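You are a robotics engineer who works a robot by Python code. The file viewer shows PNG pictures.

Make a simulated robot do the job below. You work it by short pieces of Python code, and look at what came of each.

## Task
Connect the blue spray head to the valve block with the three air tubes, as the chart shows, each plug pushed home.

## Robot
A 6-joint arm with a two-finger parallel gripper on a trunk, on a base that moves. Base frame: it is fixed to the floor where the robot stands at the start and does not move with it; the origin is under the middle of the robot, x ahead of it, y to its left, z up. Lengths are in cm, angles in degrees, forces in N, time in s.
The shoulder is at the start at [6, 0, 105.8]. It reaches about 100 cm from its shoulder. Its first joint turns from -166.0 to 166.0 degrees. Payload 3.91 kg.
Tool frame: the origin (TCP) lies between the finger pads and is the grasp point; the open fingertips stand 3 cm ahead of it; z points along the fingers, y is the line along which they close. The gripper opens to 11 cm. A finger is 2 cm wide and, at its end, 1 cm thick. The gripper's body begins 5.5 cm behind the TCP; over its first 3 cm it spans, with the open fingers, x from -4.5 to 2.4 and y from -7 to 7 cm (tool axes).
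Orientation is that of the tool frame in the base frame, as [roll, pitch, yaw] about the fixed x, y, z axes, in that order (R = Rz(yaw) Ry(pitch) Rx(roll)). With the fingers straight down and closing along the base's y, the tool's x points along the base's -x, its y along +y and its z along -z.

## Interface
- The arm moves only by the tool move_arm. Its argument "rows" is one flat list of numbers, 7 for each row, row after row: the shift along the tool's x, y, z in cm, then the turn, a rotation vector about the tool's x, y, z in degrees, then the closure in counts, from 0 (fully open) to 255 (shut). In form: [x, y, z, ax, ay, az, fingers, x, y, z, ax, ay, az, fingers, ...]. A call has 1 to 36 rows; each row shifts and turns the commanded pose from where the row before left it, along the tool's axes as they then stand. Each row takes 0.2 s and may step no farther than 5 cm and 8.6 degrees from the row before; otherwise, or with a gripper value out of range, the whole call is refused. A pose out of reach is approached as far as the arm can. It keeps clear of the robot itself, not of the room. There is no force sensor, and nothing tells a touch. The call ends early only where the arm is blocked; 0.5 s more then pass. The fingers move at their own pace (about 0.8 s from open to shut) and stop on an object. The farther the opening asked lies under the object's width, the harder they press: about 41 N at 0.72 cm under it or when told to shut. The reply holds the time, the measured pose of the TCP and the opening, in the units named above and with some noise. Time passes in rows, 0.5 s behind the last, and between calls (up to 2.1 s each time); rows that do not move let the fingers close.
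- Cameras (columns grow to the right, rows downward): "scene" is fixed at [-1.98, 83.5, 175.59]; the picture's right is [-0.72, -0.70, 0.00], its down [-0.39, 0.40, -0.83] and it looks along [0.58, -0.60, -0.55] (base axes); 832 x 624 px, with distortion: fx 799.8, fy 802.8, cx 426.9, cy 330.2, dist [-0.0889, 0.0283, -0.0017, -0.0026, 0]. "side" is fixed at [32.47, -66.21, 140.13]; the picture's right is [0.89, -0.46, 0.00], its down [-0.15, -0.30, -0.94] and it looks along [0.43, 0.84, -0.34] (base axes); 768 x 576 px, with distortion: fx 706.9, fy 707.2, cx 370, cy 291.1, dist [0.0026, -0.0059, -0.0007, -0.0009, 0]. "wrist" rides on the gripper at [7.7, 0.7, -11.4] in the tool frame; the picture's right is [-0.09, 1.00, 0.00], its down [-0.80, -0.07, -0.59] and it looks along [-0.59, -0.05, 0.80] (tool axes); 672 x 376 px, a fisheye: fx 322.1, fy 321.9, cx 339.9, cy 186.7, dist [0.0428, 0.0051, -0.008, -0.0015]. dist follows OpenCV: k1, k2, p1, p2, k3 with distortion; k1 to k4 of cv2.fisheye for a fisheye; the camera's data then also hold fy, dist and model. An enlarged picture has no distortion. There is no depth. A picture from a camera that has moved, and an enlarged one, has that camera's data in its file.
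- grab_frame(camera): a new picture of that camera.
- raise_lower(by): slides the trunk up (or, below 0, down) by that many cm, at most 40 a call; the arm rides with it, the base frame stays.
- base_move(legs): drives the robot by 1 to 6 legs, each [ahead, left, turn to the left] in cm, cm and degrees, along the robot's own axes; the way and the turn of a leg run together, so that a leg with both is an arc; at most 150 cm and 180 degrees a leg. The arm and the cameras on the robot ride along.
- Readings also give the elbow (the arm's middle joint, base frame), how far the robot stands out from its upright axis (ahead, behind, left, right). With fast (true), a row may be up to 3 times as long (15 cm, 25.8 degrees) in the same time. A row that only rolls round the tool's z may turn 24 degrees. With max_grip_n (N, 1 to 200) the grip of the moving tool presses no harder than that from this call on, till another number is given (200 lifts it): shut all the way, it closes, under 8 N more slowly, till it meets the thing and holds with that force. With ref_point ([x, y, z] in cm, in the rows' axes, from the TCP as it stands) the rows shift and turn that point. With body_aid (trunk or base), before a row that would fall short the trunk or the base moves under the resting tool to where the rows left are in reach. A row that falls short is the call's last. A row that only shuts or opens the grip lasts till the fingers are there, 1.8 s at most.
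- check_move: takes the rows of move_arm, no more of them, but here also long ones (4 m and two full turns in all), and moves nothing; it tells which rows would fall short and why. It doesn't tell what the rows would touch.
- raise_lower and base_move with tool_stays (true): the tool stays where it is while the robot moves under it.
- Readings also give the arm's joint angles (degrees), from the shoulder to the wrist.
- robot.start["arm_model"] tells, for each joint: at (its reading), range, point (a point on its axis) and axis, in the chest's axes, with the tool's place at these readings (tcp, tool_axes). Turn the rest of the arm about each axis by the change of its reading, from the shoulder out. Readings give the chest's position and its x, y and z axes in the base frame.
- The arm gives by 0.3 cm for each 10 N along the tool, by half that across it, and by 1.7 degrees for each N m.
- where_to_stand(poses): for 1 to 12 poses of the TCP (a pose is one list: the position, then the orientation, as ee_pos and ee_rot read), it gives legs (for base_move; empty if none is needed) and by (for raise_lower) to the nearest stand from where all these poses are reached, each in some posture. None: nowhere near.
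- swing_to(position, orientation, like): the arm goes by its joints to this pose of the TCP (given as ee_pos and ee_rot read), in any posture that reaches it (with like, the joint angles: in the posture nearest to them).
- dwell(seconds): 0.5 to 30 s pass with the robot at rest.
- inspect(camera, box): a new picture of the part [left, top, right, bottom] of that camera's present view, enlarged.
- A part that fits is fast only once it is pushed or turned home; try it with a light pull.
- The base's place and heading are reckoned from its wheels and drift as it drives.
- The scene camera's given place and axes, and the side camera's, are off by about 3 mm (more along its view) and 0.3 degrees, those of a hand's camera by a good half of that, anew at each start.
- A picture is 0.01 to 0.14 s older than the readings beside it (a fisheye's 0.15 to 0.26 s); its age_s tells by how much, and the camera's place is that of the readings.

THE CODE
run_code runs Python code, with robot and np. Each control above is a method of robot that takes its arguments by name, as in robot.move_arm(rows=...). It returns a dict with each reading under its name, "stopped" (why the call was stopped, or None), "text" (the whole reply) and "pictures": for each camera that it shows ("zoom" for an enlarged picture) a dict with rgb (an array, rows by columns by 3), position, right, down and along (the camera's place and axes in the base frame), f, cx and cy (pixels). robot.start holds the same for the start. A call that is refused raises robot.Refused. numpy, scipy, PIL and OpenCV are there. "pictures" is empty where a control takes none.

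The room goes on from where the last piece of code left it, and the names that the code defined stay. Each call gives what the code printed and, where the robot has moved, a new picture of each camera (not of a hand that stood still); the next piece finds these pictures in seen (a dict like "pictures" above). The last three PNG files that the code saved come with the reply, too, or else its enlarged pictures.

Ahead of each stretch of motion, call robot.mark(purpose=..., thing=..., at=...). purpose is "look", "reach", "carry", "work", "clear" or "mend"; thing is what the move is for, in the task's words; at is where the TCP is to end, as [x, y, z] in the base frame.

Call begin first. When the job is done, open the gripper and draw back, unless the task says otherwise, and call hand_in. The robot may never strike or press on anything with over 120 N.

Request:
begin()

```text
The code runs in /workdir/runs/start0.
t: 0.0
ee_pos: [47.4, -17.34, 122.86]
ee_rot: [180.0, 0.0, 179.9]
opening: 10.97
joint angles: [14.3, 17.7, 0.0, 72.2, 0.0, 90.2, -14.3]
elbow: [14.08, -2.3, 148.54]
trunk travel left (down, up): [-47.3, 6.7]
robot x, y, heading: [-0.19, -0.24, 0.1]
stands out: [52.7, 28.0, 28.0, 28.0]
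chest position: [0.02, -0.12, 105.76]
chest axes: [[1.0, 0.0, -0.0007], [0.0, 1.0, 0.0004], [0.0007, -0.0004, 1.0]]
at 0 s; pictures: scene, wrist, side
```

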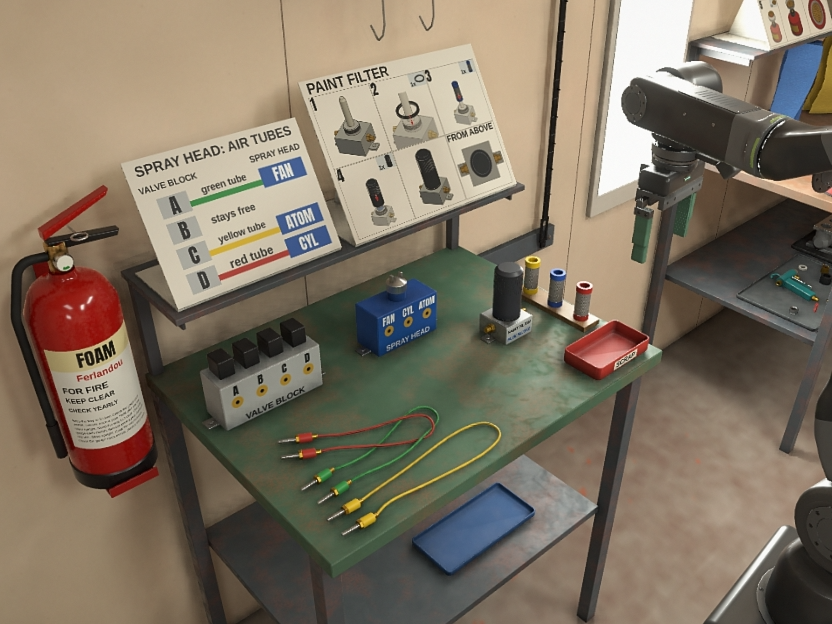

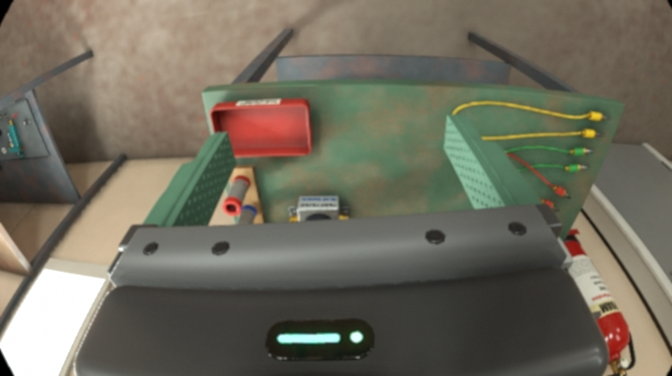

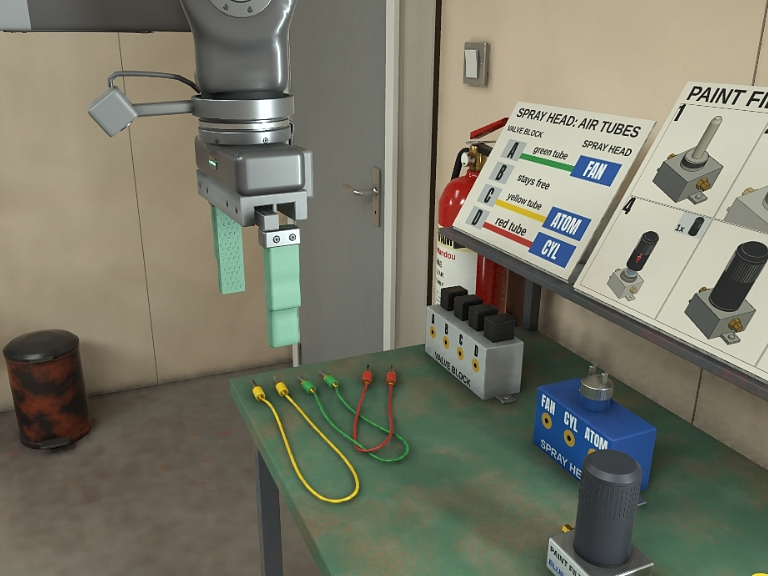

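```python
import json
print(robot.start.keys())
print(robot.start["arm_model"])
for k,v in robot.start["pictures"].items():
    print(k,{a:(b if a!='rgb' else b.shape) for a,b in v.items()})
from PIL import Image
def zoom(cam,box,name):
    r=robot.inspect(camera=cam,box=box)
    p=r["pictures"]["zoom"]
    Image.fromarray(p["rgb"]).save(name)
    print({a:(b if a!='rgb' else b.shape) for a,b in p.items()})
    return p
z1=zoom("scene",[110,110,350,310],"z1.png")
z2=zoom("scene",[190,300,340,440],"z2.png")
z3=zoom("scene",[340,260,460,370],"z3.png")
```

```text
dict_keys(['stopped', 'text', 't', 'ee_pos', 'ee_rot', 'opening', 'joint angles', 'elbow', 'trunk travel left (down, up)', 'robot x, y, heading', 'stands out', 'chest position', 'chest axes', 'pictures', 'arm_model'])
{'at': [14.33, 17.67, 0.0, 72.17, 0.0, 90.16, -14.33], 'range': [[-164.0, 164.0], [-84.0, 118.0], [0.0, 0.0], [2.0, 152.0], [-164.0, 164.0], [-115.0, 115.0], [-172.0, 172.0]], 'point': [[5.94, 0.03, -17.98], [5.93, 0.04, 0.02], [9.71, -0.92, 12.31], [13.93, -1.99, 42.51], [25.11, -4.85, 37.55], [47.21, -17.22, 37.64], [47.22, -17.22, 30.64]], 'axis': [[0.0007, -0.0004, -1.0], [0.2475, 0.9689, -0.0002], [0.0, 0.0, 0.0], [0.2475, 0.9689, -0.0002], [0.9689, -0.2475, 0.0036], [0.2475, 0.9689, -0.0003], [0.0007, -0.0005, -1.0]], 'slides': [False, False, False, False, False, False, False], 'tcp': [47.23, -17.23, 17.14], 'tool_axes': [[-1.0, 0.0001, -0.0007], [0.0001, 1.0, -0.0005], [0.0007, -0.0005, -1.0]]}
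scene {'position': array([ -1.98,  83.5 , 175.59]), 'right': array([-0.7152, -0.6989,  0.    ]), 'down': array([-0.3865,  0.3955, -0.8332]), 'along': array([ 0.5823, -0.5959, -0.553 ]), 'f': 799.8, 'cx': 426.9, 'cy': 330.2, 'fy': 802.8, 'dist': array([-0.0889,  0.0283, -0.0017, -0.0026,  0.    ]), 'model': 'radial', 'age_s': 0.097, 'rgb': (624, 832, 3)}
wrist {'position': array([ 39.8 , -16.71, 134.35]), 'right': array([8.92e-02, 9.96e-01, 3.00e-04]), 'down': array([ 0.8008, -0.0719,  0.5946]), 'along': array([ 0.5922, -0.0529, -0.8041]), 'f': 322.1, 'cx': 339.9, 'cy': 186.7, 'fy': 321.9, 'dist': array([ 0.0428,  0.0051, -0.008 , -0.0015]), 'model': 'fisheye', 'age_s': 0.253, 'rgb': (376, 672, 3)}
side {'position': array([ 32.47, -66.21, 140.13]), 'right': array([ 0.8895, -0.4569,  0.    ]), 'down': array([-0.1548, -0.3015, -0.9408]), 'along': array([ 0.4298,  0.8369, -0.3389]), 'f': 706.9, 'cx': 370.0, 'cy': 291.1, 'fy': 707.2, 'dist': array([ 0.0026, -0.0059, -0.0007, -0.0009,  0.    ]), 'model': 'radial', 'age_s': 0.106, 'rgb': (576, 768, 3)}
{'position': array([ -1.98,  83.5 , 175.59]), 'right': array([-0.7152, -0.6989,  0.    ]), 'down': array([-0.3865,  0.3955, -0.8332]), 'along': array([ 0.5823, -0.5959, -0.553 ]), 'f': 2476.0, 'cx': 1033.1, 'cy': 689.5, 'age_s': 0.097, 'rgb': (627, 832, 3)}
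{'position': array([ -1.98,  83.5 , 175.59]), 'right': array([-0.7152, -0.6989,  0.    ]), 'down': array([-0.3865,  0.3955, -0.8332]), 'along': array([ 0.5823, -0.5959, -0.553 ]), 'f': 3569.0, 'cx': 1142.2, 'cy': 134.4, 'age_s': 0.097, 'rgb': (627, 832, 3)}
{'position': array([ -1.98,  83.5 , 175.59]), 'right': array([-0.7152, -0.6989,  0.    ]), 'down': array([-0.3865,  0.3955, -0.8332]), 'along': array([ 0.5823, -0.5959, -0.553 ]), 'f': 4572.3, 'cx': 569.7, 'cy': 400.1, 'age_s': 0.097, 'rgb': (627, 832, 3)}
at 0 s; pictures: z1.png, z2.png, z3.png
```

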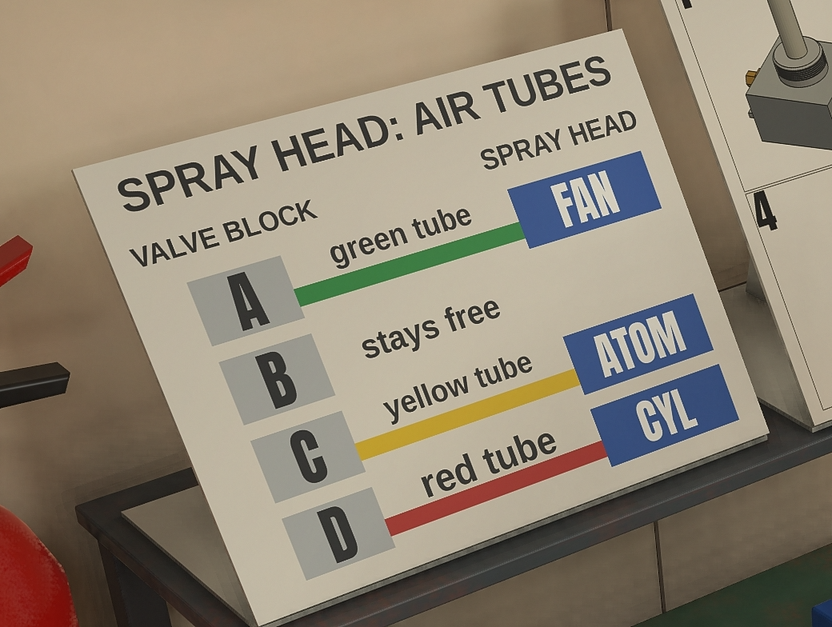

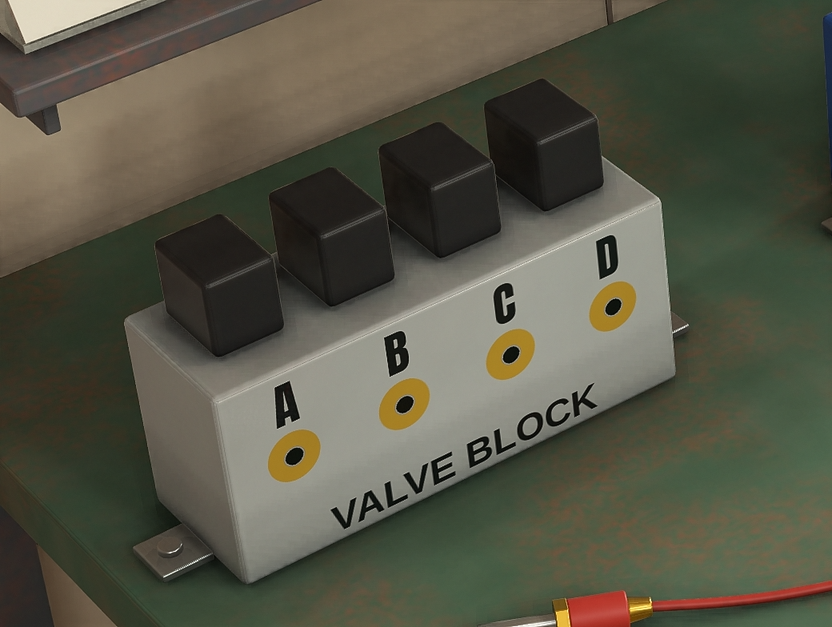

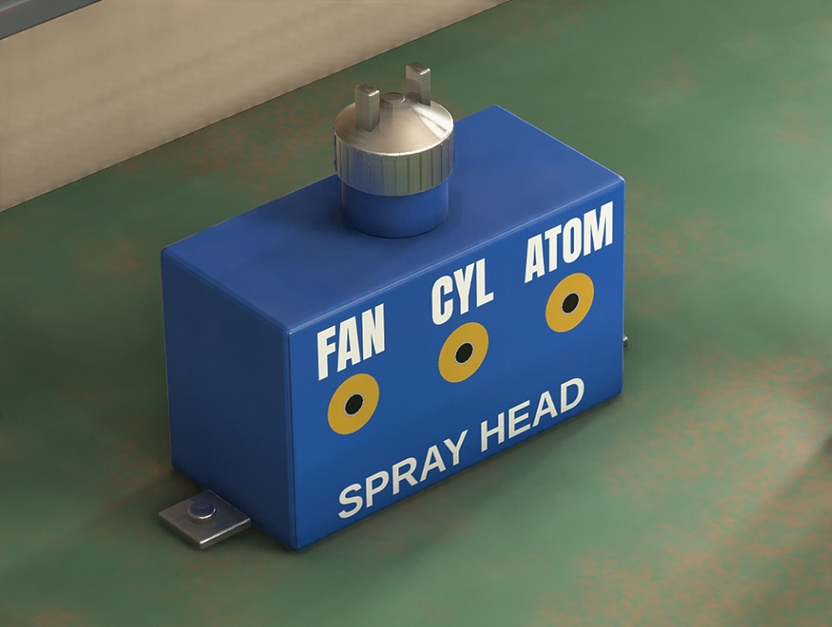

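```python
z4=zoom("scene",[265,410,405,550],"z4.png")
z5=zoom("side",[240,345,420,425],"z5.png")
z6=zoom("side",[410,280,540,410],"z6.png")
```

```text
{'position': array([ -1.98,  83.5 , 175.59]), 'right': array([-0.7152, -0.6989,  0.    ]), 'down': array([-0.3865,  0.3955, -0.8332]), 'along': array([ 0.5823, -0.5959, -0.553 ]), 'f': 3538.1, 'cx': 825.4, 'cy': -352.1, 'age_s': 0.097, 'rgb': (627, 832, 3)}
{'position': array([ 32.47, -66.21, 140.13]), 'right': array([ 0.8895, -0.4569,  0.    ]), 'down': array([-0.1548, -0.3015, -0.9408]), 'along': array([ 0.4298,  0.8369, -0.3389]), 'f': 3016.2, 'cx': 554.5, 'cy': -112.7, 'age_s': 0.106, 'rgb': (576, 768, 3)}
{'position': array([ 32.47, -66.21, 140.13]), 'right': array([ 0.8895, -0.4569,  0.    ]), 'down': array([-0.1548, -0.3015, -0.9408]), 'along': array([ 0.4298,  0.8369, -0.3389]), 'f': 3130.7, 'cx': -81.5, 'cy': 49.0, 'age_s': 0.106, 'rgb': (576, 768, 3)}
at 0 s; pictures: z4.png, z5.png, z6.png
```

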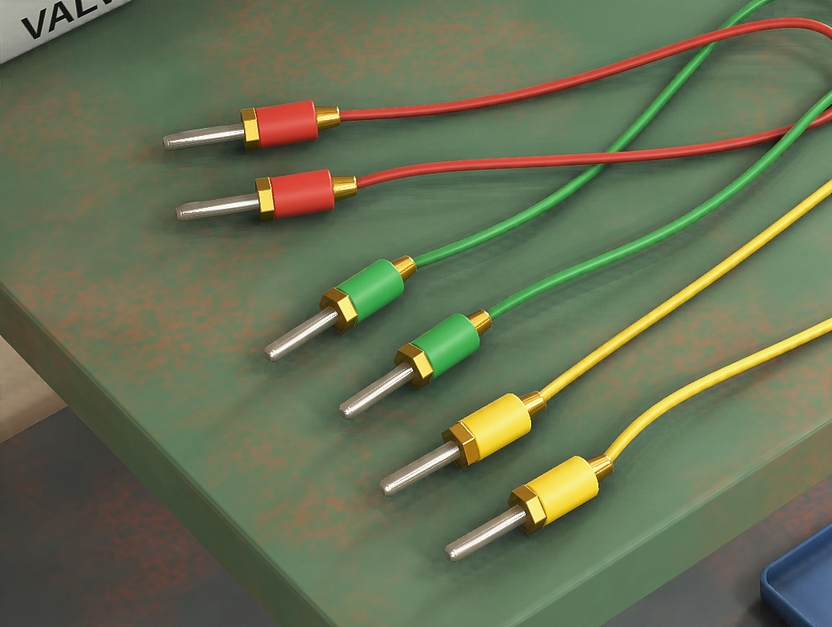

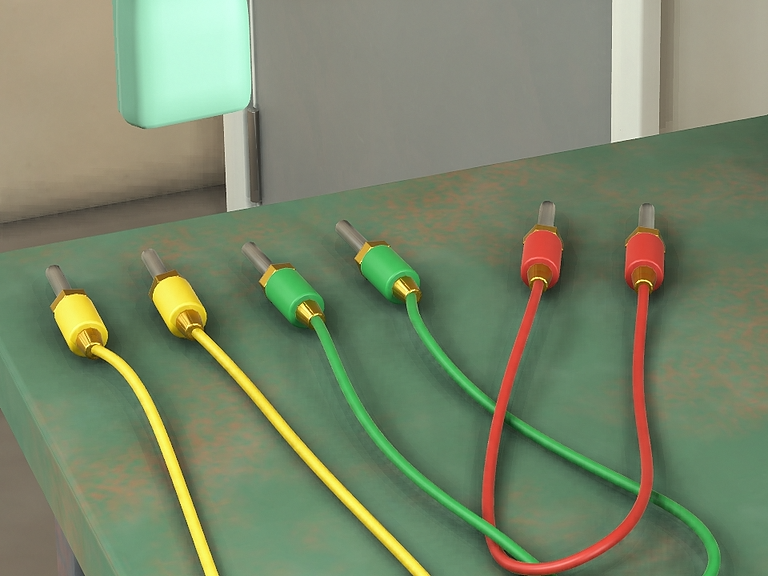

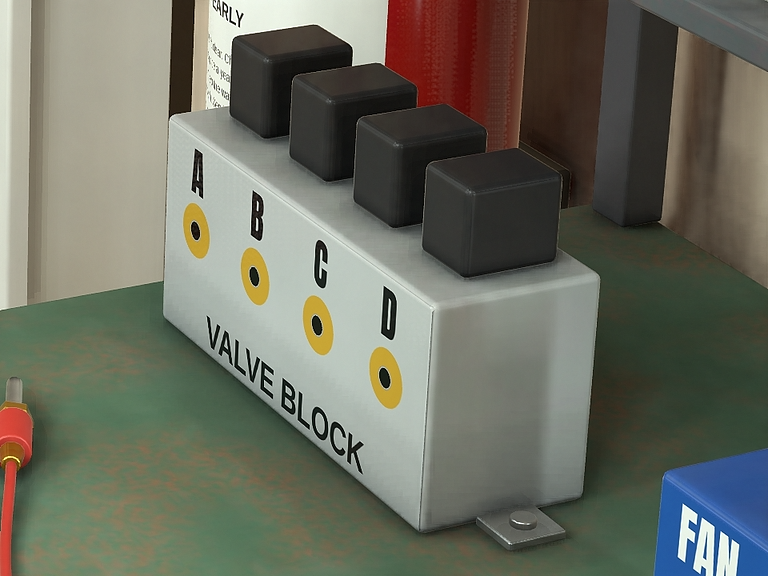

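```python
z7=zoom("side",[520,360,670,510],"z7.png")
z8=zoom("scene",[265,385,515,550],"z8.png")
z9=zoom("side",[230,350,430,515],"z9.png")
```

```text
{'position': array([ 32.47, -66.21, 140.13]), 'right': array([ 0.8895, -0.4569,  0.    ]), 'down': array([-0.1548, -0.3015, -0.9408]), 'along': array([ 0.4298,  0.8369, -0.3389]), 'f': 2710.2, 'cx': -479.8, 'cy': -264.4, 'age_s': 0.106, 'rgb': (576, 768, 3)}
{'position': array([ -1.98,  83.5 , 175.59]), 'right': array([-0.7152, -0.6989,  0.    ]), 'down': array([-0.3865,  0.3955, -0.8332]), 'along': array([ 0.5823, -0.5959, -0.553 ]), 'f': 2636.7, 'cx': 538.1, 'cy': -141.4, 'age_s': 0.097, 'rgb': (627, 832, 3)}
{'position': array([ 32.47, -66.21, 140.13]), 'right': array([ 0.8895, -0.4569,  0.    ]), 'down': array([-0.1548, -0.3015, -0.9408]), 'along': array([ 0.4298,  0.8369, -0.3389]), 'f': 2466.6, 'cx': 523.1, 'cy': -205.5, 'age_s': 0.106, 'rgb': (576, 768, 3)}
at 0 s; pictures: z7.png, z8.png, z9.png
```

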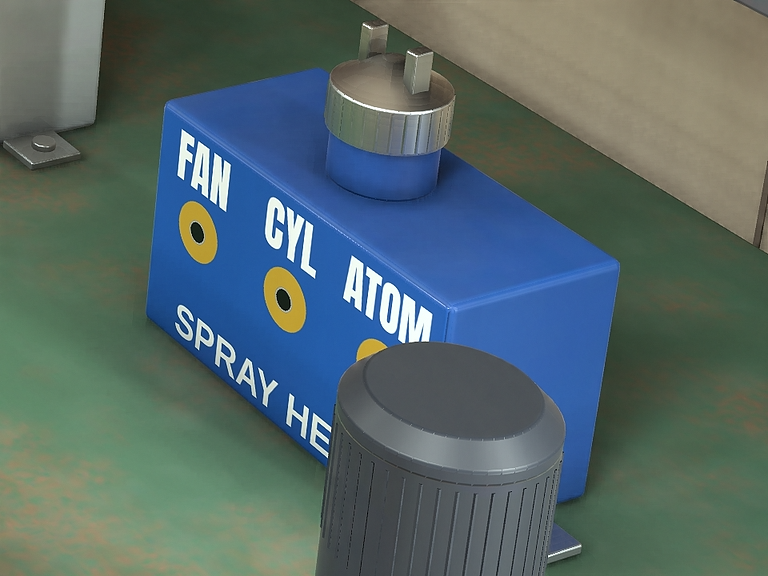

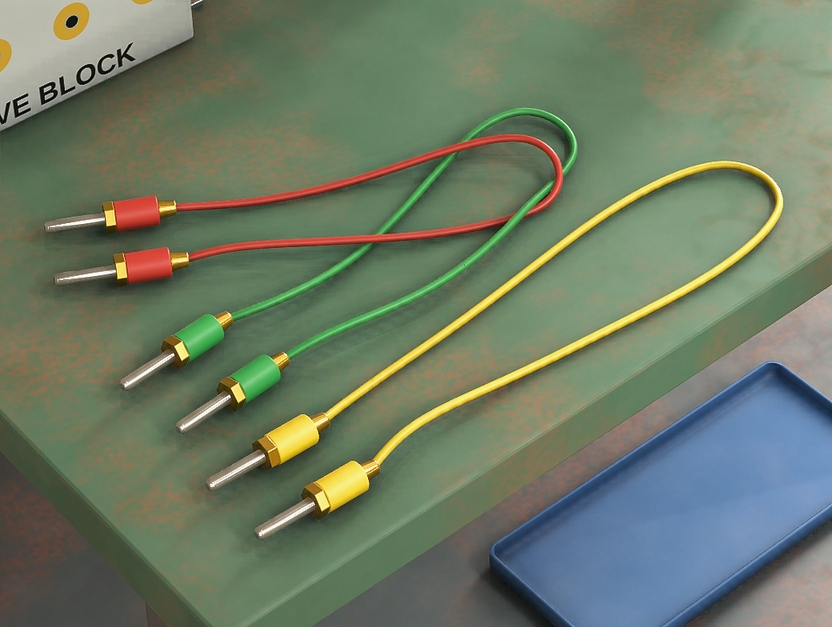

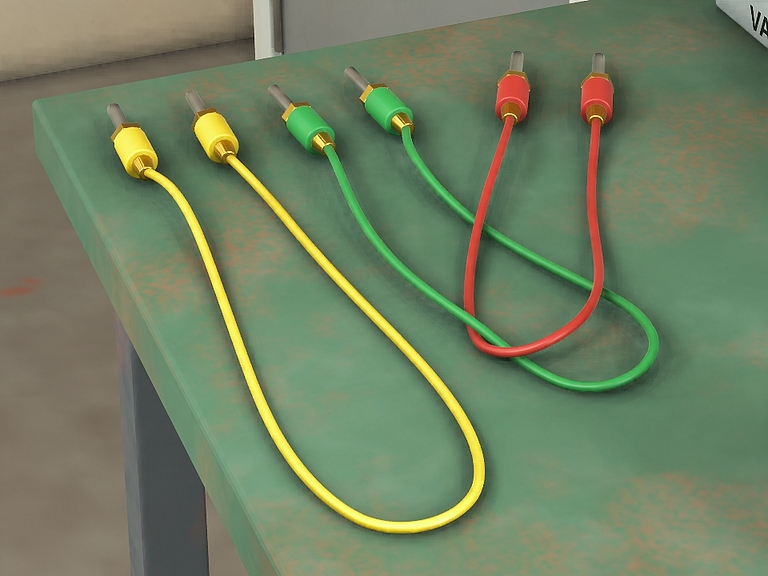

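```python
import cv2
from scipy.spatial.transform import Rotation as Rot
np.set_printoptions(precision=2,suppress=True,linewidth=150)
def ray(p,u,v):
    if p.get('model')=='fisheye':
        K=np.array([[p['f'],0,p['cx']],[0,p['fy'],p['cy']],[0,0,1]])
        x,y=cv2.fisheye.undistortPoints(np.array([[[u,v]]],float),K,np.array(p['dist'],float))[0,0]
    elif p.get('model')=='radial':
        K=np.array([[p['f'],0,p['cx']],[0,p['fy'],p['cy']],[0,0,1]])
        x,y=cv2.undistortPoints(np.array([[[u,v]]],float),K,np.array(p['dist'],float))[0,0]
    else:
        x=(u-p['cx'])/p['f'];y=(v-p['cy'])/p['f']
    d=x*np.array(p['right'])+y*np.array(p['down'])+np.array(p['along'])
    return np.array(p['position'],float),d/np.linalg.norm(d)
def proj(p,X):
    X=np.atleast_2d(X)-p['position']
    C=np.stack([X@p['right'],X@p['down'],X@p['along']],1)
    if p.get('model')=='fisheye':
        K=np.array([[p['f'],0,p['cx']],[0,p['fy'],p['cy']],[0,0,1]])
        return cv2.fisheye.projectPoints(C.reshape(-1,1,3),np.zeros(3),np.zeros(3),K,np.array(p['dist'],float))[0].reshape(-1,2)
    if p.get('model')=='radial':
        K=np.array([[p['f'],0,p['cx']],[0,p['fy'],p['cy']],[0,0,1]])
        return cv2.projectPoints(C.reshape(-1,1,3),np.zeros(3),np.zeros(3),K,np.array(p['dist'],float))[0].reshape(-1,2)
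    return np.stack([C[:,0]/C[:,2]*p['f']+p['cx'],C[:,1]/C[:,2]*p['f']+p['cy']],1)
def tri(*obs):
    A=np.zeros((3,3));b=np.zeros(3);rs=[]
    for p,u,v in obs:
        o,d=ray(p,u,v);M=np.eye(3)-np.outer(d,d);A+=M;b+=M@o;rs.append((o,M))
    X=np.linalg.solve(A,b)
    return X,np.array([np.linalg.norm(M@(X-o)) for o,M in rs])
def onz(p,u,v,z):
    o,d=ray(p,u,v);return o+d*(z-o[2])/d[2]
pts={
'A':((z2,294,456),(z6,195.5,230.5)),
'B':((z2,404,404),(z6,254,276)),
'C':((z2,511,354),(z6,317,325)),
'D':((z2,613,306),(z6,385,377.5)),
'FAN':((z3,354,404),(z7,197,232.5)),
'CYL':((z3,464,352),(z7,283.5,299.5)),
'vb_tl':((z2,217,400),(z6,170,118)),
'vb_tr':((z2,660,199),(z6,434,306)),
'vb_bl':((z2,247,583),(z6,164,317)),
'vb_br':((z2,675,376),(z6,421,531)),
'sh_tl':((z3,289,332),(z7,166,103)),
'sh_tr':((z3,624,180),(z7,449,308)),
'sh_bl':((z3,297,549),(z7,147,316)),
'sh_trb':((z3,497,105),(z7,619,263)),
'R1tip':((z4,165,142),(z5,647,207)),
'R2tip':((z4,178,214),(z5,548,205)),
'G1tip':((z4,269,355),(z5,342,225)),
'G2tip':((z4,344,412),(z5,248,247)),
'Y1tip':((z4,385,488),(z5,148,254)),
'Y2tip':((z4,450,554),(z5,52,270)),
'R1end':((z4,341,115),(z5,644,286)),
'R2end':((z4,356,183),(z5,538,284)),
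'G1end':((z4,413,263),(z5,412,296)),
'G2end':((z4,489,316),(z5,316,320)),
'Y1end':((z4,542,397),(z5,196,331)),
'Y2end':((z4,609,462),(z5,95,349)),
}
P={}
for k,o in pts.items():
    X,e=tri(*o);P[k]=X;print(k,X,e)
for n in ['R1','R2','G1','G2','Y1','Y2']:
    d=P[n+'tip']-P[n+'end'];print(n,np.linalg.norm(d),np.degrees(np.arctan2(d[1],d[0])),np.degrees(np.arcsin(d[2]/np.linalg.norm(d))))
```

```text
A [94.47 30.53 91.23] [0.05 0.05]
B [94.12 25.74 91.22] [0.05 0.05]
C [93.75 20.92 91.22] [0.06 0.06]
D [93.42 16.12 91.21] [0.07 0.07]
FAN [92.05 -2.36 91.15] [0.09 0.09]
CYL [91.69 -7.17 91.16] [0.09 0.09]
vb_tl [94.74 33.07 95.12] [0.02 0.02]
vb_tr [93.32 13.42 95.11] [0.07 0.07]
vb_bl [94.8  33.17 86.35] [0.02 0.02]
vb_br [93.36 13.46 86.31] [0.1 0.1]
sh_tl [92.34  0.13 95.03] [0.09 0.09]
sh_tr [ 91.25 -14.52  95.  ] [0.09 0.09]
sh_bl [92.37  0.14 86.3 ] [0.07 0.07]
sh_trb [ 97.98 -15.07  95.04] [0.09 0.09]
R1tip [85.6  29.25 87.13] [0.08 0.08]
R2tip [82.16 31.27 87.09] [0.11 0.11]
G1tip [74.11 33.41 87.09] [0.1 0.1]
G2tip [70.1  33.32 87.09] [0.08 0.08]
Y1tip [66.44 34.56 87.08] [0.08 0.08]
Y2tip [62.69 34.93 87.1 ] [0.08 0.08]
R1end [82.3  23.56 86.97] [0.13 0.13]
R2end [78.87 25.61 86.97] [0.07 0.07]
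G1end [74.15 26.87 86.97] [0.1 0.1]
G2end [70.17 26.74 86.98] [0.1 0.1]
Y1end [65.92 28.03 86.95] [0.1 0.1]
Y2end [62.13 28.44 86.93] [0.13 0.13]
R1 6.584012379238534 59.93298888322521 1.4498383186512582
R2 6.549169599406459 59.82366009427725 1.0720345058063268
G1 6.5439578758784185 90.33970529421912 0.9922356981953665
G2 6.584328488135319 90.5466314992542 0.9513939253475286
Y1 6.545224537670781 85.45229265909164 1.1204411449375675
Y2 6.5167431177544115 85.05774634027244 1.5024893233636456
at 0 s; pictures: none, as the robot has not moved
```

```python
g1=zoom("side",[70,50,350,360],"g1.png")
g2=zoom("scene",[600,130,740,280],"g2.png")
g3=zoom("scene",[440,170,620,360],"g3.png")
```

```text
{'position': array([ 32.47, -66.21, 140.13]), 'right': array([ 0.89, -0.46,  0.  ]), 'down': array([-0.15, -0.3 , -0.94]), 'along': array([ 0.43,  0.84, -0.34]), 'f': 1315.0, 'cx': 681.1, 'cy': 447.8, 'age_s': 0.106, 'rgb': (576, 768, 3)}
{'position': array([ -1.98,  83.5 , 175.59]), 'right': array([-0.72, -0.7 ,  0.  ]), 'down': array([-0.39,  0.4 , -0.83]), 'along': array([ 0.58, -0.6 , -0.55]), 'f': 3280.6, 'cx': -597.1, 'cy': 833.0, 'age_s': 0.097, 'rgb': (627, 832, 3)}
{'position': array([ -1.98,  83.5 , 175.59]), 'right': array([-0.72, -0.7 ,  0.  ]), 'down': array([-0.39,  0.4 , -0.83]), 'along': array([ 0.58, -0.6 , -0.55]), 'f': 2627.2, 'cx': 74.0, 'cy': 528.6, 'age_s': 0.097, 'rgb': (627, 832, 3)}
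at 0 s; pictures: g1.png, g2.png, g3.png
```

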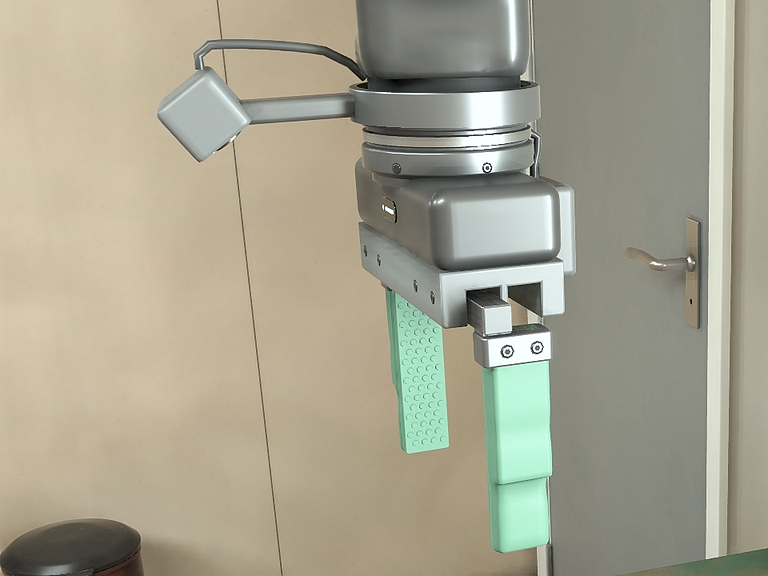

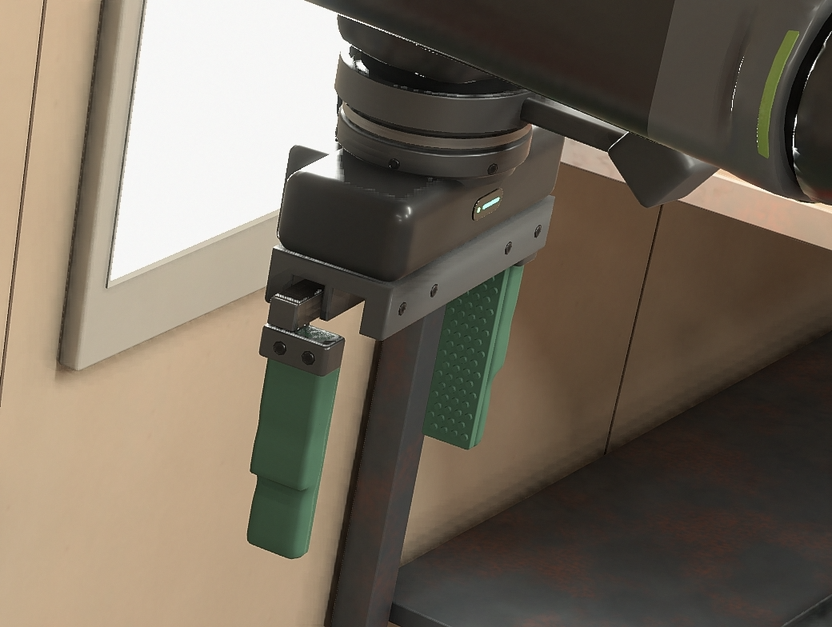

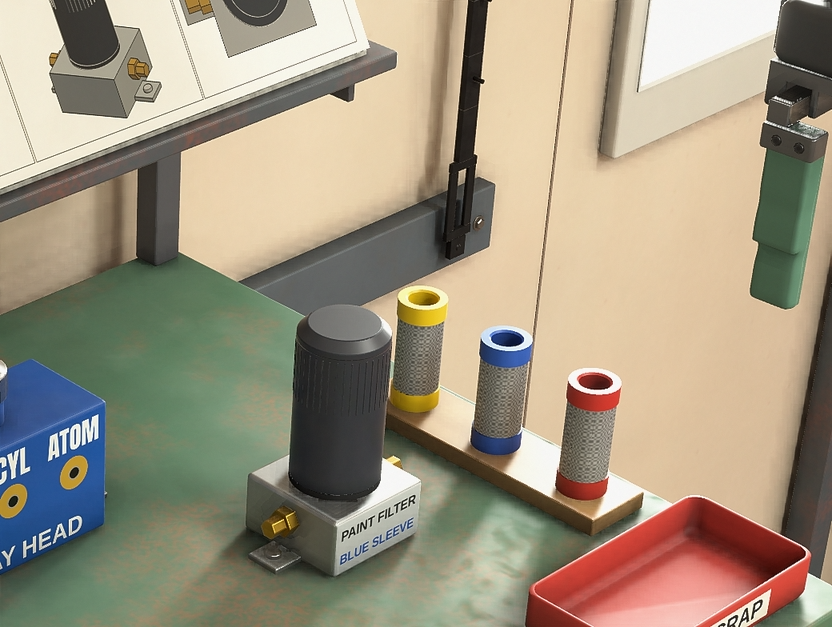

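```python
g4=zoom("side",[195,195,325,355],"g4.png")
g5=zoom("scene",[270,425,330,470],"g5.png")
g6=zoom("side",[420,200,768,576],"g6.png")
```

```text
{'position': array([ 32.47, -66.21, 140.13]), 'right': array([ 0.89, -0.46,  0.  ]), 'down': array([-0.15, -0.3 , -0.94]), 'along': array([ 0.43,  0.84, -0.34]), 'f': 2546.3, 'cx': 779.9, 'cy': 345.9, 'age_s': 0.106, 'rgb': (576, 768, 3)}
{'position': array([ -1.98,  83.5 , 175.59]), 'right': array([-0.72, -0.7 ,  0.  ]), 'down': array([-0.39,  0.4 , -0.83]), 'along': array([ 0.58, -0.6 , -0.55]), 'f': 10989.7, 'cx': 2166.0, 'cy': -1299.9, 'age_s': 0.097, 'rgb': (627, 832, 3)}
{'position': array([ 32.47, -66.21, 140.13]), 'right': array([ 0.89, -0.46,  0.  ]), 'down': array([-0.15, -0.3 , -0.94]), 'along': array([ 0.43,  0.84, -0.34]), 'f': 1081.4, 'cx': 155.7, 'cy': 139.2, 'age_s': 0.106, 'rgb': (576, 768, 3)}
at 0 s; pictures: g4.png, g5.png, g6.png
```

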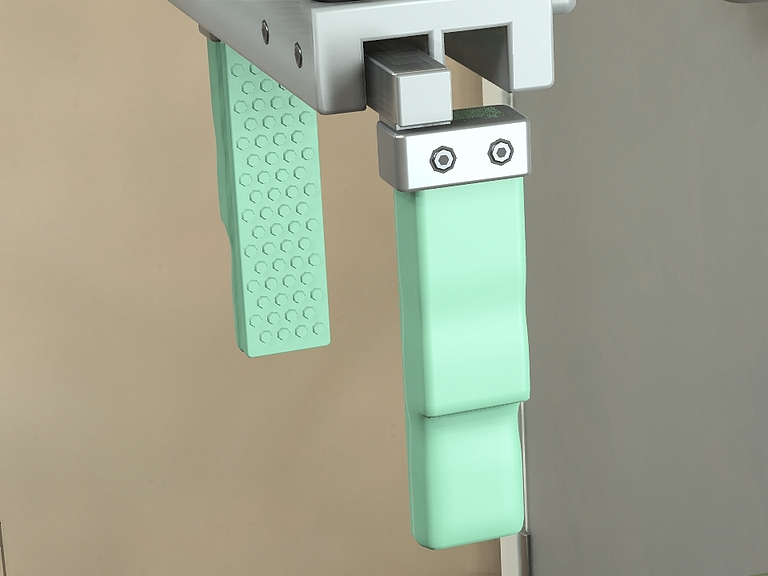

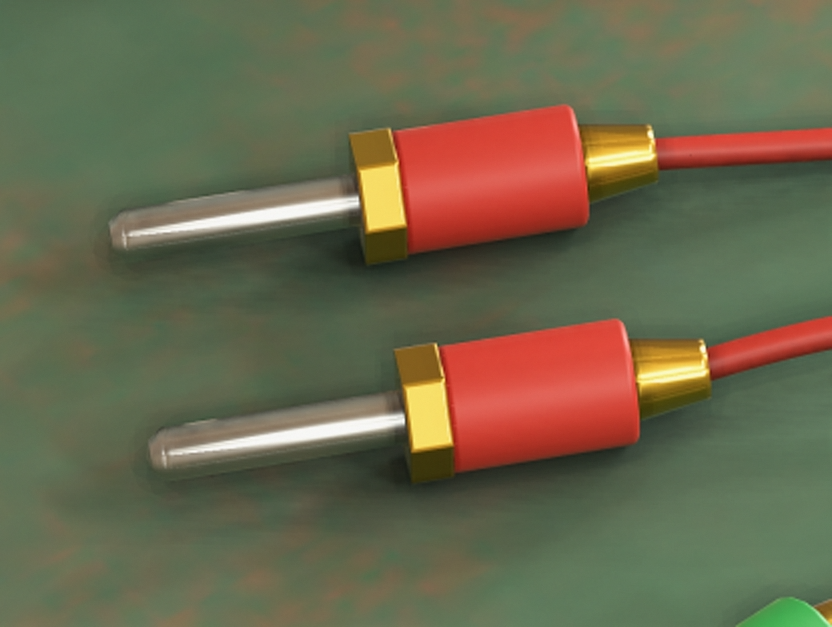

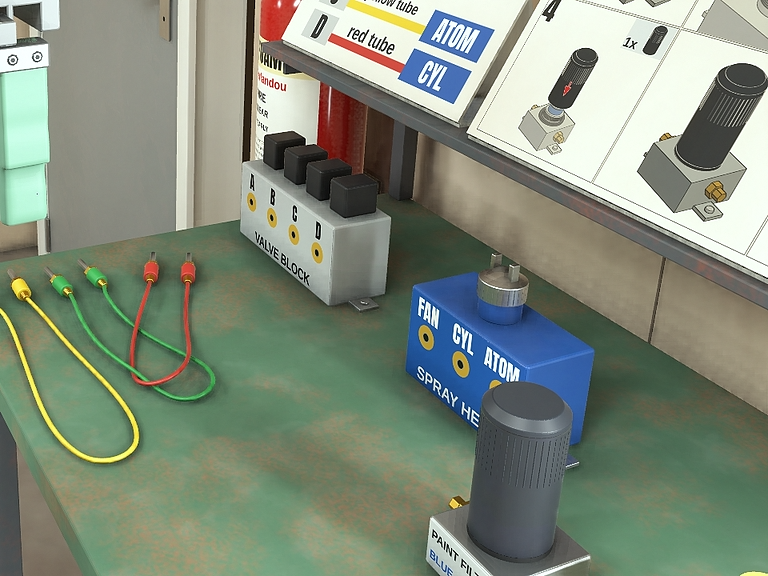

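```python
S0=robot.start['pictures']['scene'];D0=robot.start['pictures']['side'];W0=robot.start['pictures']['wrist']
print('filter top',tri((g3,343,322),(z7,453,391)))
print('nozzle horn L',tri((z3,367,89),(z7,374,24)))
print('nozzle horn R',tri((z3,419,67),(z7,420,51)))
print('solenoid D front-right top',tri((z2,598,122),(z6,467,189)))
print('shelf corner',tri((S0,180,319),(g6,260,45)))
print('table corner',tri((S0,333,566),(z9,33,101)))
print('table corners',onz(S0,662,351,86.2),onz(S0,148,376,86.2))
print('ATOM',end=' ')
o,d=ray(z3,570.5,302.5);n=np.array([np.cos(np.radians(-4.2)),np.sin(np.radians(-4.2)),0]);print(o+d*((P['CYL']-o)@n)/(d@n))
# plug sizes
for nm,uv in dict(tip=(110,233),hexf=(358,197),hexb=(402,192),slb=(580,166),cone=(655,154),s_top=(480,117),s_bot=(495,240)).items():
    print(nm,onz(g5,*uv,87.0))
dist=np.dot(P['R1tip']-g5['position'],g5['along']);print('px/cm',g5['f']/dist)
# tubes
def plen(p,uv,z=86.5):
    X=np.array([onz(p,u,v,z) for u,v in uv]);return np.linalg.norm(np.diff(X,axis=0),axis=1).sum(),X
red=[(176,206),(240,202),(310,191),(380,171),(455,148),(500,138),(535,143),(556,165),(555,190),(535,210),(490,225),(430,234),(360,239),(280,243),(220,248),(188,257)]
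grn=[(231,316),(290,295),(340,266),(380,235),(420,190),(460,145),(490,120),(525,111),(560,123),(574,150),(560,178),(520,215),(480,255),(430,290),(370,315),(320,337),(288,355)]
yel=[(328,418),(400,368),(480,307),(560,245),(620,203),(680,173),(725,164),(765,176),(780,205),(765,235),(720,272),(650,310),(570,350),(490,387),(430,415),(395,440),(378,464)]
for nm,t in (('r',red),('g',grn),('y',yel)):
    L,X=plen(z8,t);print(nm,L);print(X[:,:2].round(1).tolist())
# finger screws
print('finger corner',tri((g4,249,356),(g2,0,0)) if False else '')
R0=Rot.from_euler('xyz',robot.start['ee_rot'],degrees=True).as_matrix();p0=np.array(robot.start['ee_pos'])
for y in (5.485,-5.485):
  for x in (1,-1):
    X=p0+R0@np.array([x,y,3]);print(x,y,proj(g4,X),proj(g2,X))
```

```text
filter top (array([ 81.05, -23.97, 100.65]), array([0.07, 0.07]))
nozzle horn L (array([ 95.25,  -6.34, 100.31]), array([0.07, 0.07]))
nozzle horn R (array([ 95.1 ,  -8.58, 100.32]), array([0.08, 0.08]))
solenoid D front-right top (array([95.31, 14.65, 98.55]), array([0.18, 0.18]))
shelf corner (array([ 98.45,  35.8 , 108.25]), array([0.15, 0.15]))
table corner (array([60.01, 39.17, 86.08]), array([0.17, 0.17]))
table corners [ 53.96 -39.8   86.2 ] [118.68  34.83  86.2 ]
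ATOM [ 91.33 -12.03  91.  ]
tip [85.68 29.23 87.  ]
hexf [84.06 26.74 87.  ]
hexb [83.75 26.31 87.  ]
slb [82.58 24.5  87.  ]
cone [82.1  23.73 87.  ]
s_top [84.16 24.79 87.  ]
s_bot [82.26 26.07 87.  ]
px/cm 83.10405662599307
r 43.08258924745075
[[82.6, 23.3], [80.6, 20.8], [78.6, 17.8], [77.2, 14.2], [75.8, 10.2], [74.7, 7.9], [73.1, 6.9], [71.0, 7.5], [69.7, 8.9], [69.3, 10.7], [70.2, 13.1], [71.9, 15.7], [74.1, 18.4], [76.7, 21.4], [78.6, 23.8], [79.2, 25.3]]
g 47.200672193022385
[[74.5, 26.6], [73.5, 23.6], [73.3, 20.5], [73.6, 17.5], [74.7, 13.8], [75.8, 9.8], [76.1, 7.3], [75.3, 5.4], [73.3, 4.8], [71.2, 5.9], [70.2, 8.1], [69.6, 11.5], [68.9, 15.1], [68.9, 18.6], [69.7, 21.8], [70.3, 24.5], [70.5, 26.4]]
y 58.47375678978736
[[66.1, 27.8], [66.0, 23.2], [66.3, 17.7], [66.6, 11.7], [66.6, 7.3], [66.0, 3.4], [64.8, 1.3], [62.7, 0.5], [60.7, 1.7], [59.7, 4.0], [59.6, 7.6], [60.2, 12.1], [61.1, 16.8], [62.1, 21.1], [62.8, 24.4], [62.8, 26.6], [62.3, 28.1]]
finger corner 
1 5.485 [[237.22 368.75]] [[310.29 550.29]]
-1 5.485 [[321.64 355.15]] [[261.2 531.4]]
1 -5.485 [[394.5  544.48]] [[467.84 449.23]]
-1 -5.485 [[491.74 525.37]] [[419.86 432.29]]
at 0 s; pictures: none, as the robot has not moved
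```

```python
TH=18.0; GZ=2.66; GS=4.65; PSI=-4.2
def Rtool(psi,th=TH,roll=0):
    ps,t=np.radians(psi),np.radians(th)
    z=np.array([np.sin(t)*np.cos(ps),np.sin(t)*np.sin(ps),-np.cos(t)])
    x=np.array([-np.cos(t)*np.cos(ps),-np.cos(t)*np.sin(ps),-np.sin(t)])
    return np.stack([x,np.cross(z,x),z],1)
def hd(psi): return np.array([np.cos(np.radians(psi)),np.sin(np.radians(psi)),0])
def eul(R): return Rot.from_matrix(R).as_euler('xyz',degrees=True)
def Rof(r): return Rot.from_euler('xyz',r['ee_rot'],degrees=True).as_matrix()
UP=np.array([0,0,1.0])
P['ATOM']=P['CYL']+(P['CYL']-P['FAN'])
def pickpose(n):
    d=P[n+'tip']-P[n+'end'];psi=np.degrees(np.arctan2(d[1],d[0]))
    G=P[n+'tip']-GS*hd(psi);G[2]=87.0;R=Rtool(psi)
    return G-GZ*R[:,2],R
def homepose(n):
    R=Rtool(PSI);G=P[n]-(GS-3.0)*hd(PSI);return G-GZ*R[:,2],R
AM=robot.start['arm_model']
def fk(q):
    T=np.eye(4);pts=[]
    for i in range(7):
        a=np.array(AM['axis'][i]);p=np.array(AM['point'][i])
        pts.append(T[:3,:3]@p+T[:3,3])
        if np.linalg.norm(a)<.5: continue
        Ri=Rot.from_rotvec(a/np.linalg.norm(a)*np.radians(q[i]-AM['at'][i])).as_matrix()
        Ti=np.eye(4);Ti[:3,:3]=Ri;Ti[:3,3]=p-Ri@p;T=T@Ti
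    return T[:3,:3]@np.array(AM['tcp'])+T[:3,3],T[:3,:3]@np.array(AM['tool_axes']).T,np.array(pts)
from scipy.optimize import least_squares
def ik(p,R,chest,q0):
    idx=[0,1,3,4,5,6]
    def f(x):
        q=np.zeros(7);q[idx]=x;pp,RR,_=fk(q)
        return np.r_[pp+chest-p,20*Rot.from_matrix(RR.T@R).as_rotvec()]
    s=least_squares(f,np.array(q0,float)[idx]);q=np.zeros(7);q[idx]=s.x
    return q,np.linalg.norm(s.fun)
for ch in ([15,7,105.76],):
    for n in ['R1','R2','G1','G2','Y1','Y2']:
        p,R=pickpose(n);q,e=ik(p,R,np.array(ch),[-15,30,0,60,0,60,0]);print(n,p,q.round(0),round(e,3))
    for n in ['A','C','D','FAN','CYL','ATOM']:
        p,R=homepose(n);q,e=ik(p,R,np.array(ch),[0,50,0,30,0,50,0]);print(n,p,q.round(0),round(e,3),fk(q)[2][3]+ch)
ps=[list(p)+list(eul(R)) for p,R in [homepose(n) for n in ['A','ATOM']]+[pickpose(n) for n in ['R1','Y2']]]
print(robot.where_to_stand(poses=ps)['text'])
```

```text
R1 [82.86 24.52 89.53] [-17.  56.   0.  66.  17.  46. -53.] 0.0
R2 [79.41 26.54 89.53] [-20.  53.   0.  72.  17.  42. -51.] 0.0
G1 [74.14 27.94 89.53] [-22.  51.   0.  75.  23.  49. -83.] 0.0
G2 [70.16 27.85 89.53] [-23.  48.   0.  83.  24.  45. -84.] 0.0
Y1 [66.01 29.1  89.53] [-27.  45.   0.  90.  25.  39. -78.] 0.0
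Y2 [62.22 29.48 89.53] [-29.  42.   0.  96.  27.  35. -77.] 0.0
A [92.   30.71 93.76] [-26.  64.   0.  47. -11.  54.  35.] 0.0 [ 53.66  22.85 129.27]
C [91.29 21.1  93.75] [-18.  59.   0.  56.  -9.  49.  28.] 0.0 [ 53.56  17.91 132.05]
D [90.95 16.3  93.74] [-14.  58.   0.  59.  -8.  47.  23.] 0.0 [ 53.57  15.46 132.93]
FAN [89.58 -2.18 93.68] [ 2. 56.  0. 61. -1. 45.  3.] 0.0 [ 53.74   5.87 133.99]
CYL [89.23 -6.98 93.69] [ 6. 57.  0. 60.  1. 46. -3.] 0.0 [ 53.81   3.34 133.69]
ATOM [ 88.87 -11.78  93.69] [11. 57.  0. 57.  3. 47. -8.] 0.0 [ 53.88   0.77 133.14]
legs: [[22.5, 7.5, 0.0]]
by: 0.0
at 0 s; pictures: scene, wrist, side
```

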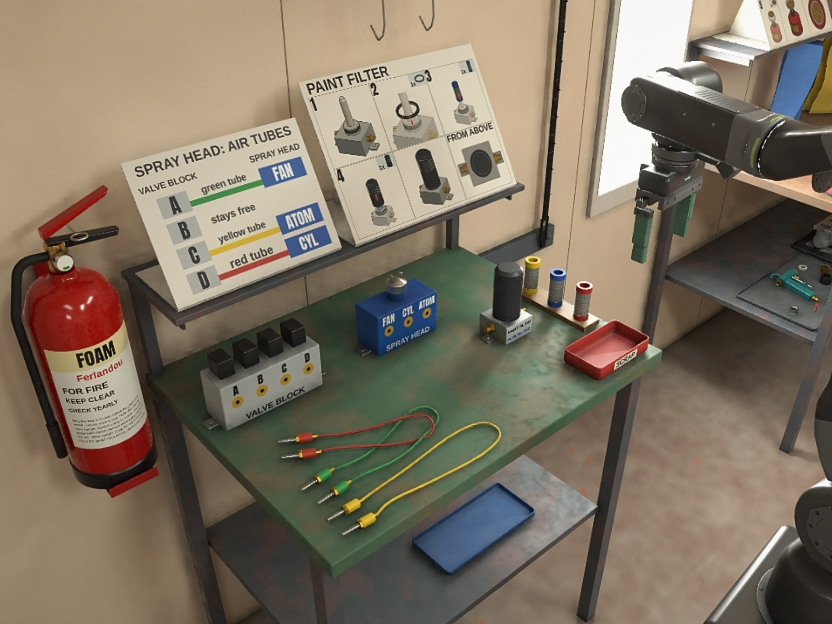

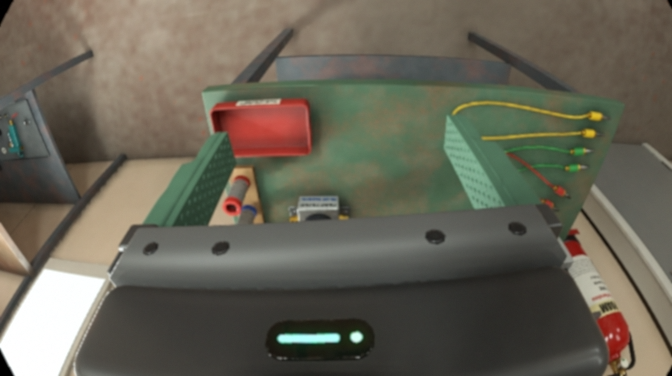

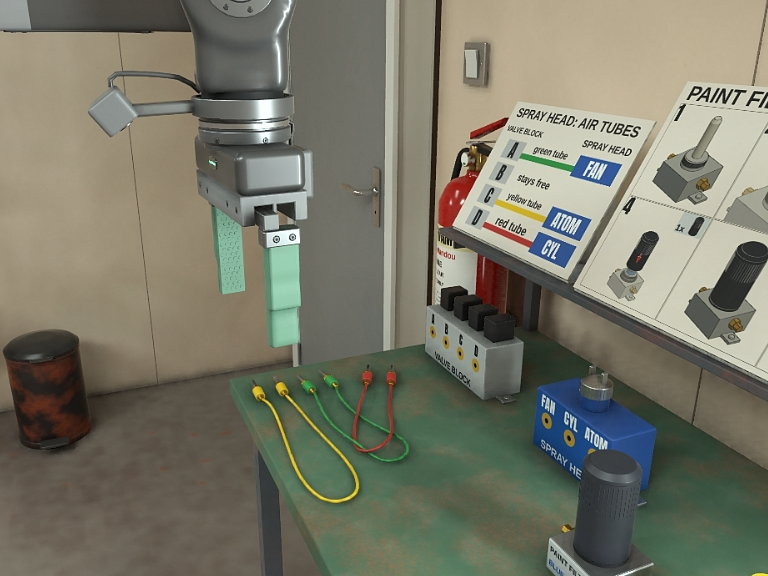

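```python
from scipy.spatial.transform import Slerp
from math import comb
class C: pass
cmd=C()
def cnt(w): return int(round(255*(1-w/11.0)))
def bez(pts,u):
    n=len(pts)-1;pts=np.array(pts,float)
    return sum(comb(n,i)*((1-u)**(n-i)*u**i)[:,None]*pts[i] for i in range(n+1))
def ease(t,a=0.3):
    tt=np.linspace(0,1,1001);v=np.minimum(1,np.minimum(tt,1-tt)/a);v=np.sin(v*np.pi/2)**2*0.5+v*0.5
    s=np.cumsum(v);s=(s-s[0])/(s[-1]-s[0]);return np.interp(t,tt,s)
def curve(ctrl,R0,R1,f0,f1,vmax=4.4,wmax=7.8,rot=(0,1),fin=(0,1),nmin=3):
    """poses along a Bezier curve; the turn and the fingers run over parts of the way"""
    u=np.linspace(0,1,600);X=bez(ctrl,u);s=np.r_[0,np.cumsum(np.linalg.norm(np.diff(X,axis=0),axis=1))]
    L=s[-1];s=s/max(L,1e-9) if L>1e-9 else u
    sl=Slerp([0,1],Rot.from_matrix([R0,R1]))
    for n in range(nmin,80):
        t=np.linspace(0,1,n+1);e=ease(t)
        ps=np.stack([np.interp(e,s,X[:,k]) for k in range(3)],1)
        er=ease(np.clip((t-rot[0])/(rot[1]-rot[0]),0,1),0.22)
        Rs=sl(np.clip(er,0,1))
        if np.linalg.norm(np.diff(ps,axis=0),axis=1).max()<=vmax and np.degrees((Rs[:-1].inv()*Rs[1:]).magnitude()).max()<=wmax: break
    fs=f0+(f1-f0)*np.clip((t-fin[0])/(fin[1]-fin[0]),0,1)
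    return [(ps[i],Rs[i].as_matrix(),int(round(fs[i]))) for i in range(1,n+1)]
def torows(poses):
    p,R=cmd.p,cmd.R;rows=[]
    for p1,R1,f in poses:
        rows+=[float(x) for x in R.T@(p1-p)]+[float(x) for x in np.degrees(Rot.from_matrix(R.T@R1).as_rotvec())]+[int(f)]
        p,R=p1,R1
    return rows
last={}
def go(poses,**kw):
    global last
    assert len(poses)<=36,len(poses)
    r=robot.move_arm(rows=torows(poses),**kw);last=r
    cmd.p,cmd.R,cmd.f=np.array(poses[-1][0]),np.array(poses[-1][1]),poses[-1][2]
    print('n',len(poses),'t',r['t'],'stopped',r['stopped'],'pos',r['ee_pos'],'err',np.array(r['ee_pos'])-cmd.p,'rot err',np.degrees(Rot.from_matrix(Rof(r)@cmd.R.T).as_rotvec()),'open',r['opening'],'q',r['joint angles'])
    return r
p,R=pickpose('R1');hov=p-3.0*R[:,2]
robot.mark(purpose='reach',thing='red tube plug',at=[float(x) for x in p])
rb=robot.base_move(legs=[[17,7,0]]);print(rb['text'])
cmd.p=np.array(rb['ee_pos']);cmd.R=Rof(rb);cmd.f=0
poses=curve([cmd.p,cmd.p+np.array([6,14,-4]),hov-14*R[:,2],hov],cmd.R,R,0,cnt(3.0),rot=(0,.9),fin=(.2,.8))
ck=robot.check_move(rows=torows(poses));print(ck['text'])
```

```text
t: 1.8
ee_pos: [64.13, -10.09, 122.73]
ee_rot: [180.0, -0.1, -180.0]
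opening: 10.97
joint angles: [14.3, 17.7, 0.0, 72.1, 0.0, 90.2, -14.3]
elbow: [30.61, 5.15, 148.45]
trunk travel left (down, up): [-47.3, 6.7]
robot x, y, heading: [16.54, 6.75, 0.2]
stands out: [52.8, 28.0, 28.0, 28.0]
chest position: [16.78, 7.07, 105.77]
chest axes: [[1.0, 0.0018, -0.0009], [-0.0018, 1.0, 0.0004], [0.0009, -0.0004, 1.0]]
every row is in reach
at 2 s; pictures: scene, wrist, side
```

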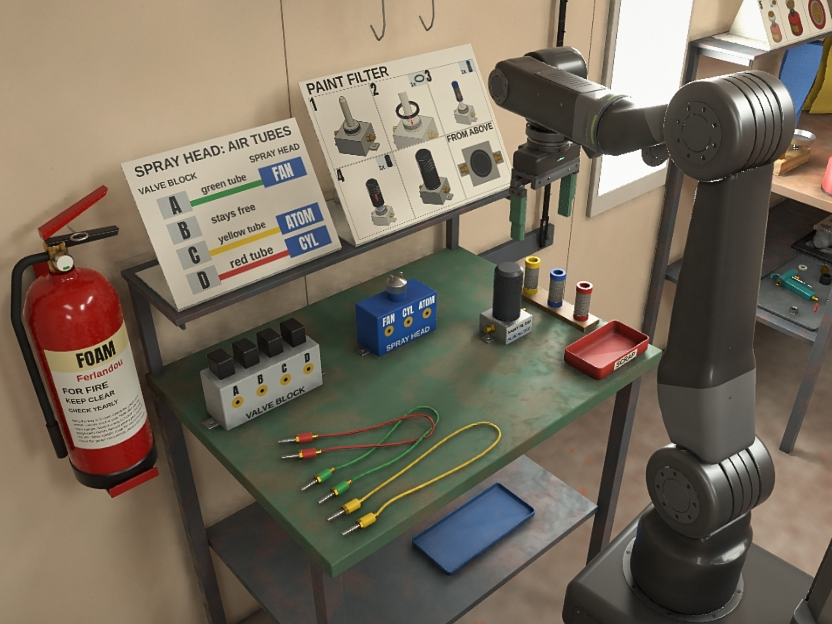

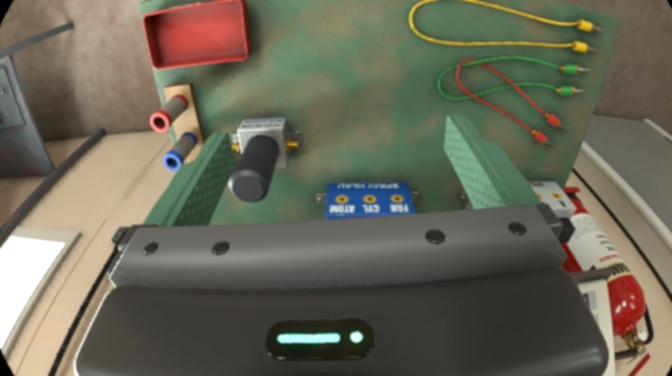

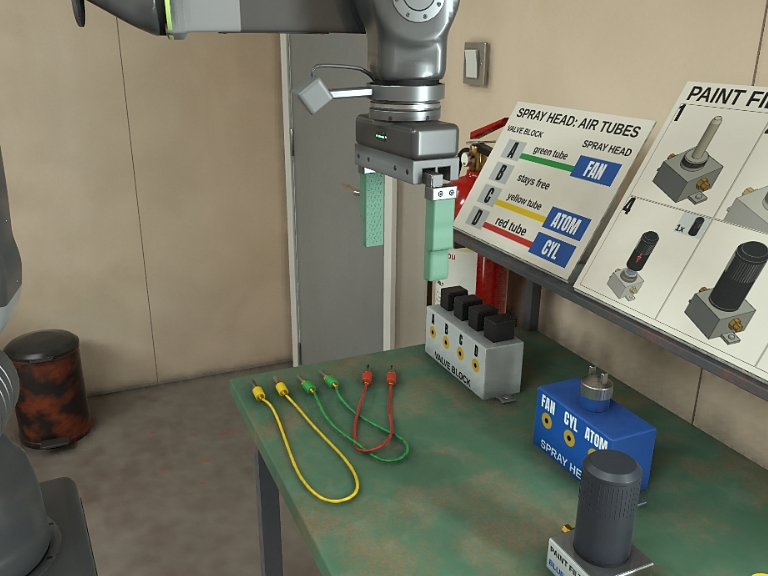

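```python
def zoom(cam,box,name=None,quiet=True):
    r=robot.inspect(camera=cam,box=[int(round(b)) for b in box])
    p=r["pictures"]["zoom"]
    if name: Image.fromarray(p["rgb"]).save(name)
    p['r']={k:v for k,v in r.items() if k!='pictures'};p['cam']=cam
    if not quiet: print({a:(b if a!='rgb' else b.shape) for a,b in p.items()})
    return p
c1w=zoom('wrist',[310,165,430,230],'a.png',False)
c1w2=zoom('wrist',[500,10,620,150],'b.png')
c1d=zoom('side',[345,140,475,290],'c.png')
for nm in ['FAN','CYL','ATOM']: print(nm,proj(c1w,P[nm]))
for nm in ['R1','R2','G1','G2','Y1','Y2']: print(nm,proj(c1w2,P[nm+'tip']),proj(c1w2,P[nm+'end']))
R0=Rof(rb);p0=np.array(rb['ee_pos'])
for y in (5.485,-5.485):
  for x in (1,-1):
    X=p0+R0@np.array([x,y,3]);print(x,y,proj(c1d,X))
```

```text
{'position': array([ 56.65,  -9.57, 134.17]), 'right': array([0.09, 1.  , 0.  ]), 'down': array([ 0.8 , -0.07,  0.59]), 'along': array([ 0.59, -0.05, -0.81]), 'f': 1763.3, 'cx': 164.5, 'cy': 274.8, 'age_s': 0.253, 'rgb': (672, 672, 3), 'r': {'stopped': None, 'text': '5.47 times; it has an f, cx and cy of its own', '5.47 times; it has an f, cx and cy of its own': ''}, 'cam': 'wrist'}
FAN [[491.26 354.02]]
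CYL [[337.34 355.73]]
ATOM [[183.6  357.44]]
R1 [[212.99 631.62]] [[130.04 587.29]]
R2 [[271.53 575.17]] [[187.96 527.58]]
G1 [[378.52 427.95]] [[245.14 439.25]]
G2 [[416.01 344.75]] [[274.13 358.1 ]]
Y1 [[483.48 257.53]] [[340.04 258.36]]
Y2 [[539.56 160.23]] [[388.26 160.15]]
1 5.485 [[196.74 423.58]]
-1 5.485 [[263.78 413.96]]
1 -5.485 [[409.79 544.39]]
-1 -5.485 [[483.65 531.74]]
at 2 s; pictures: a.png, b.png, c.png
```

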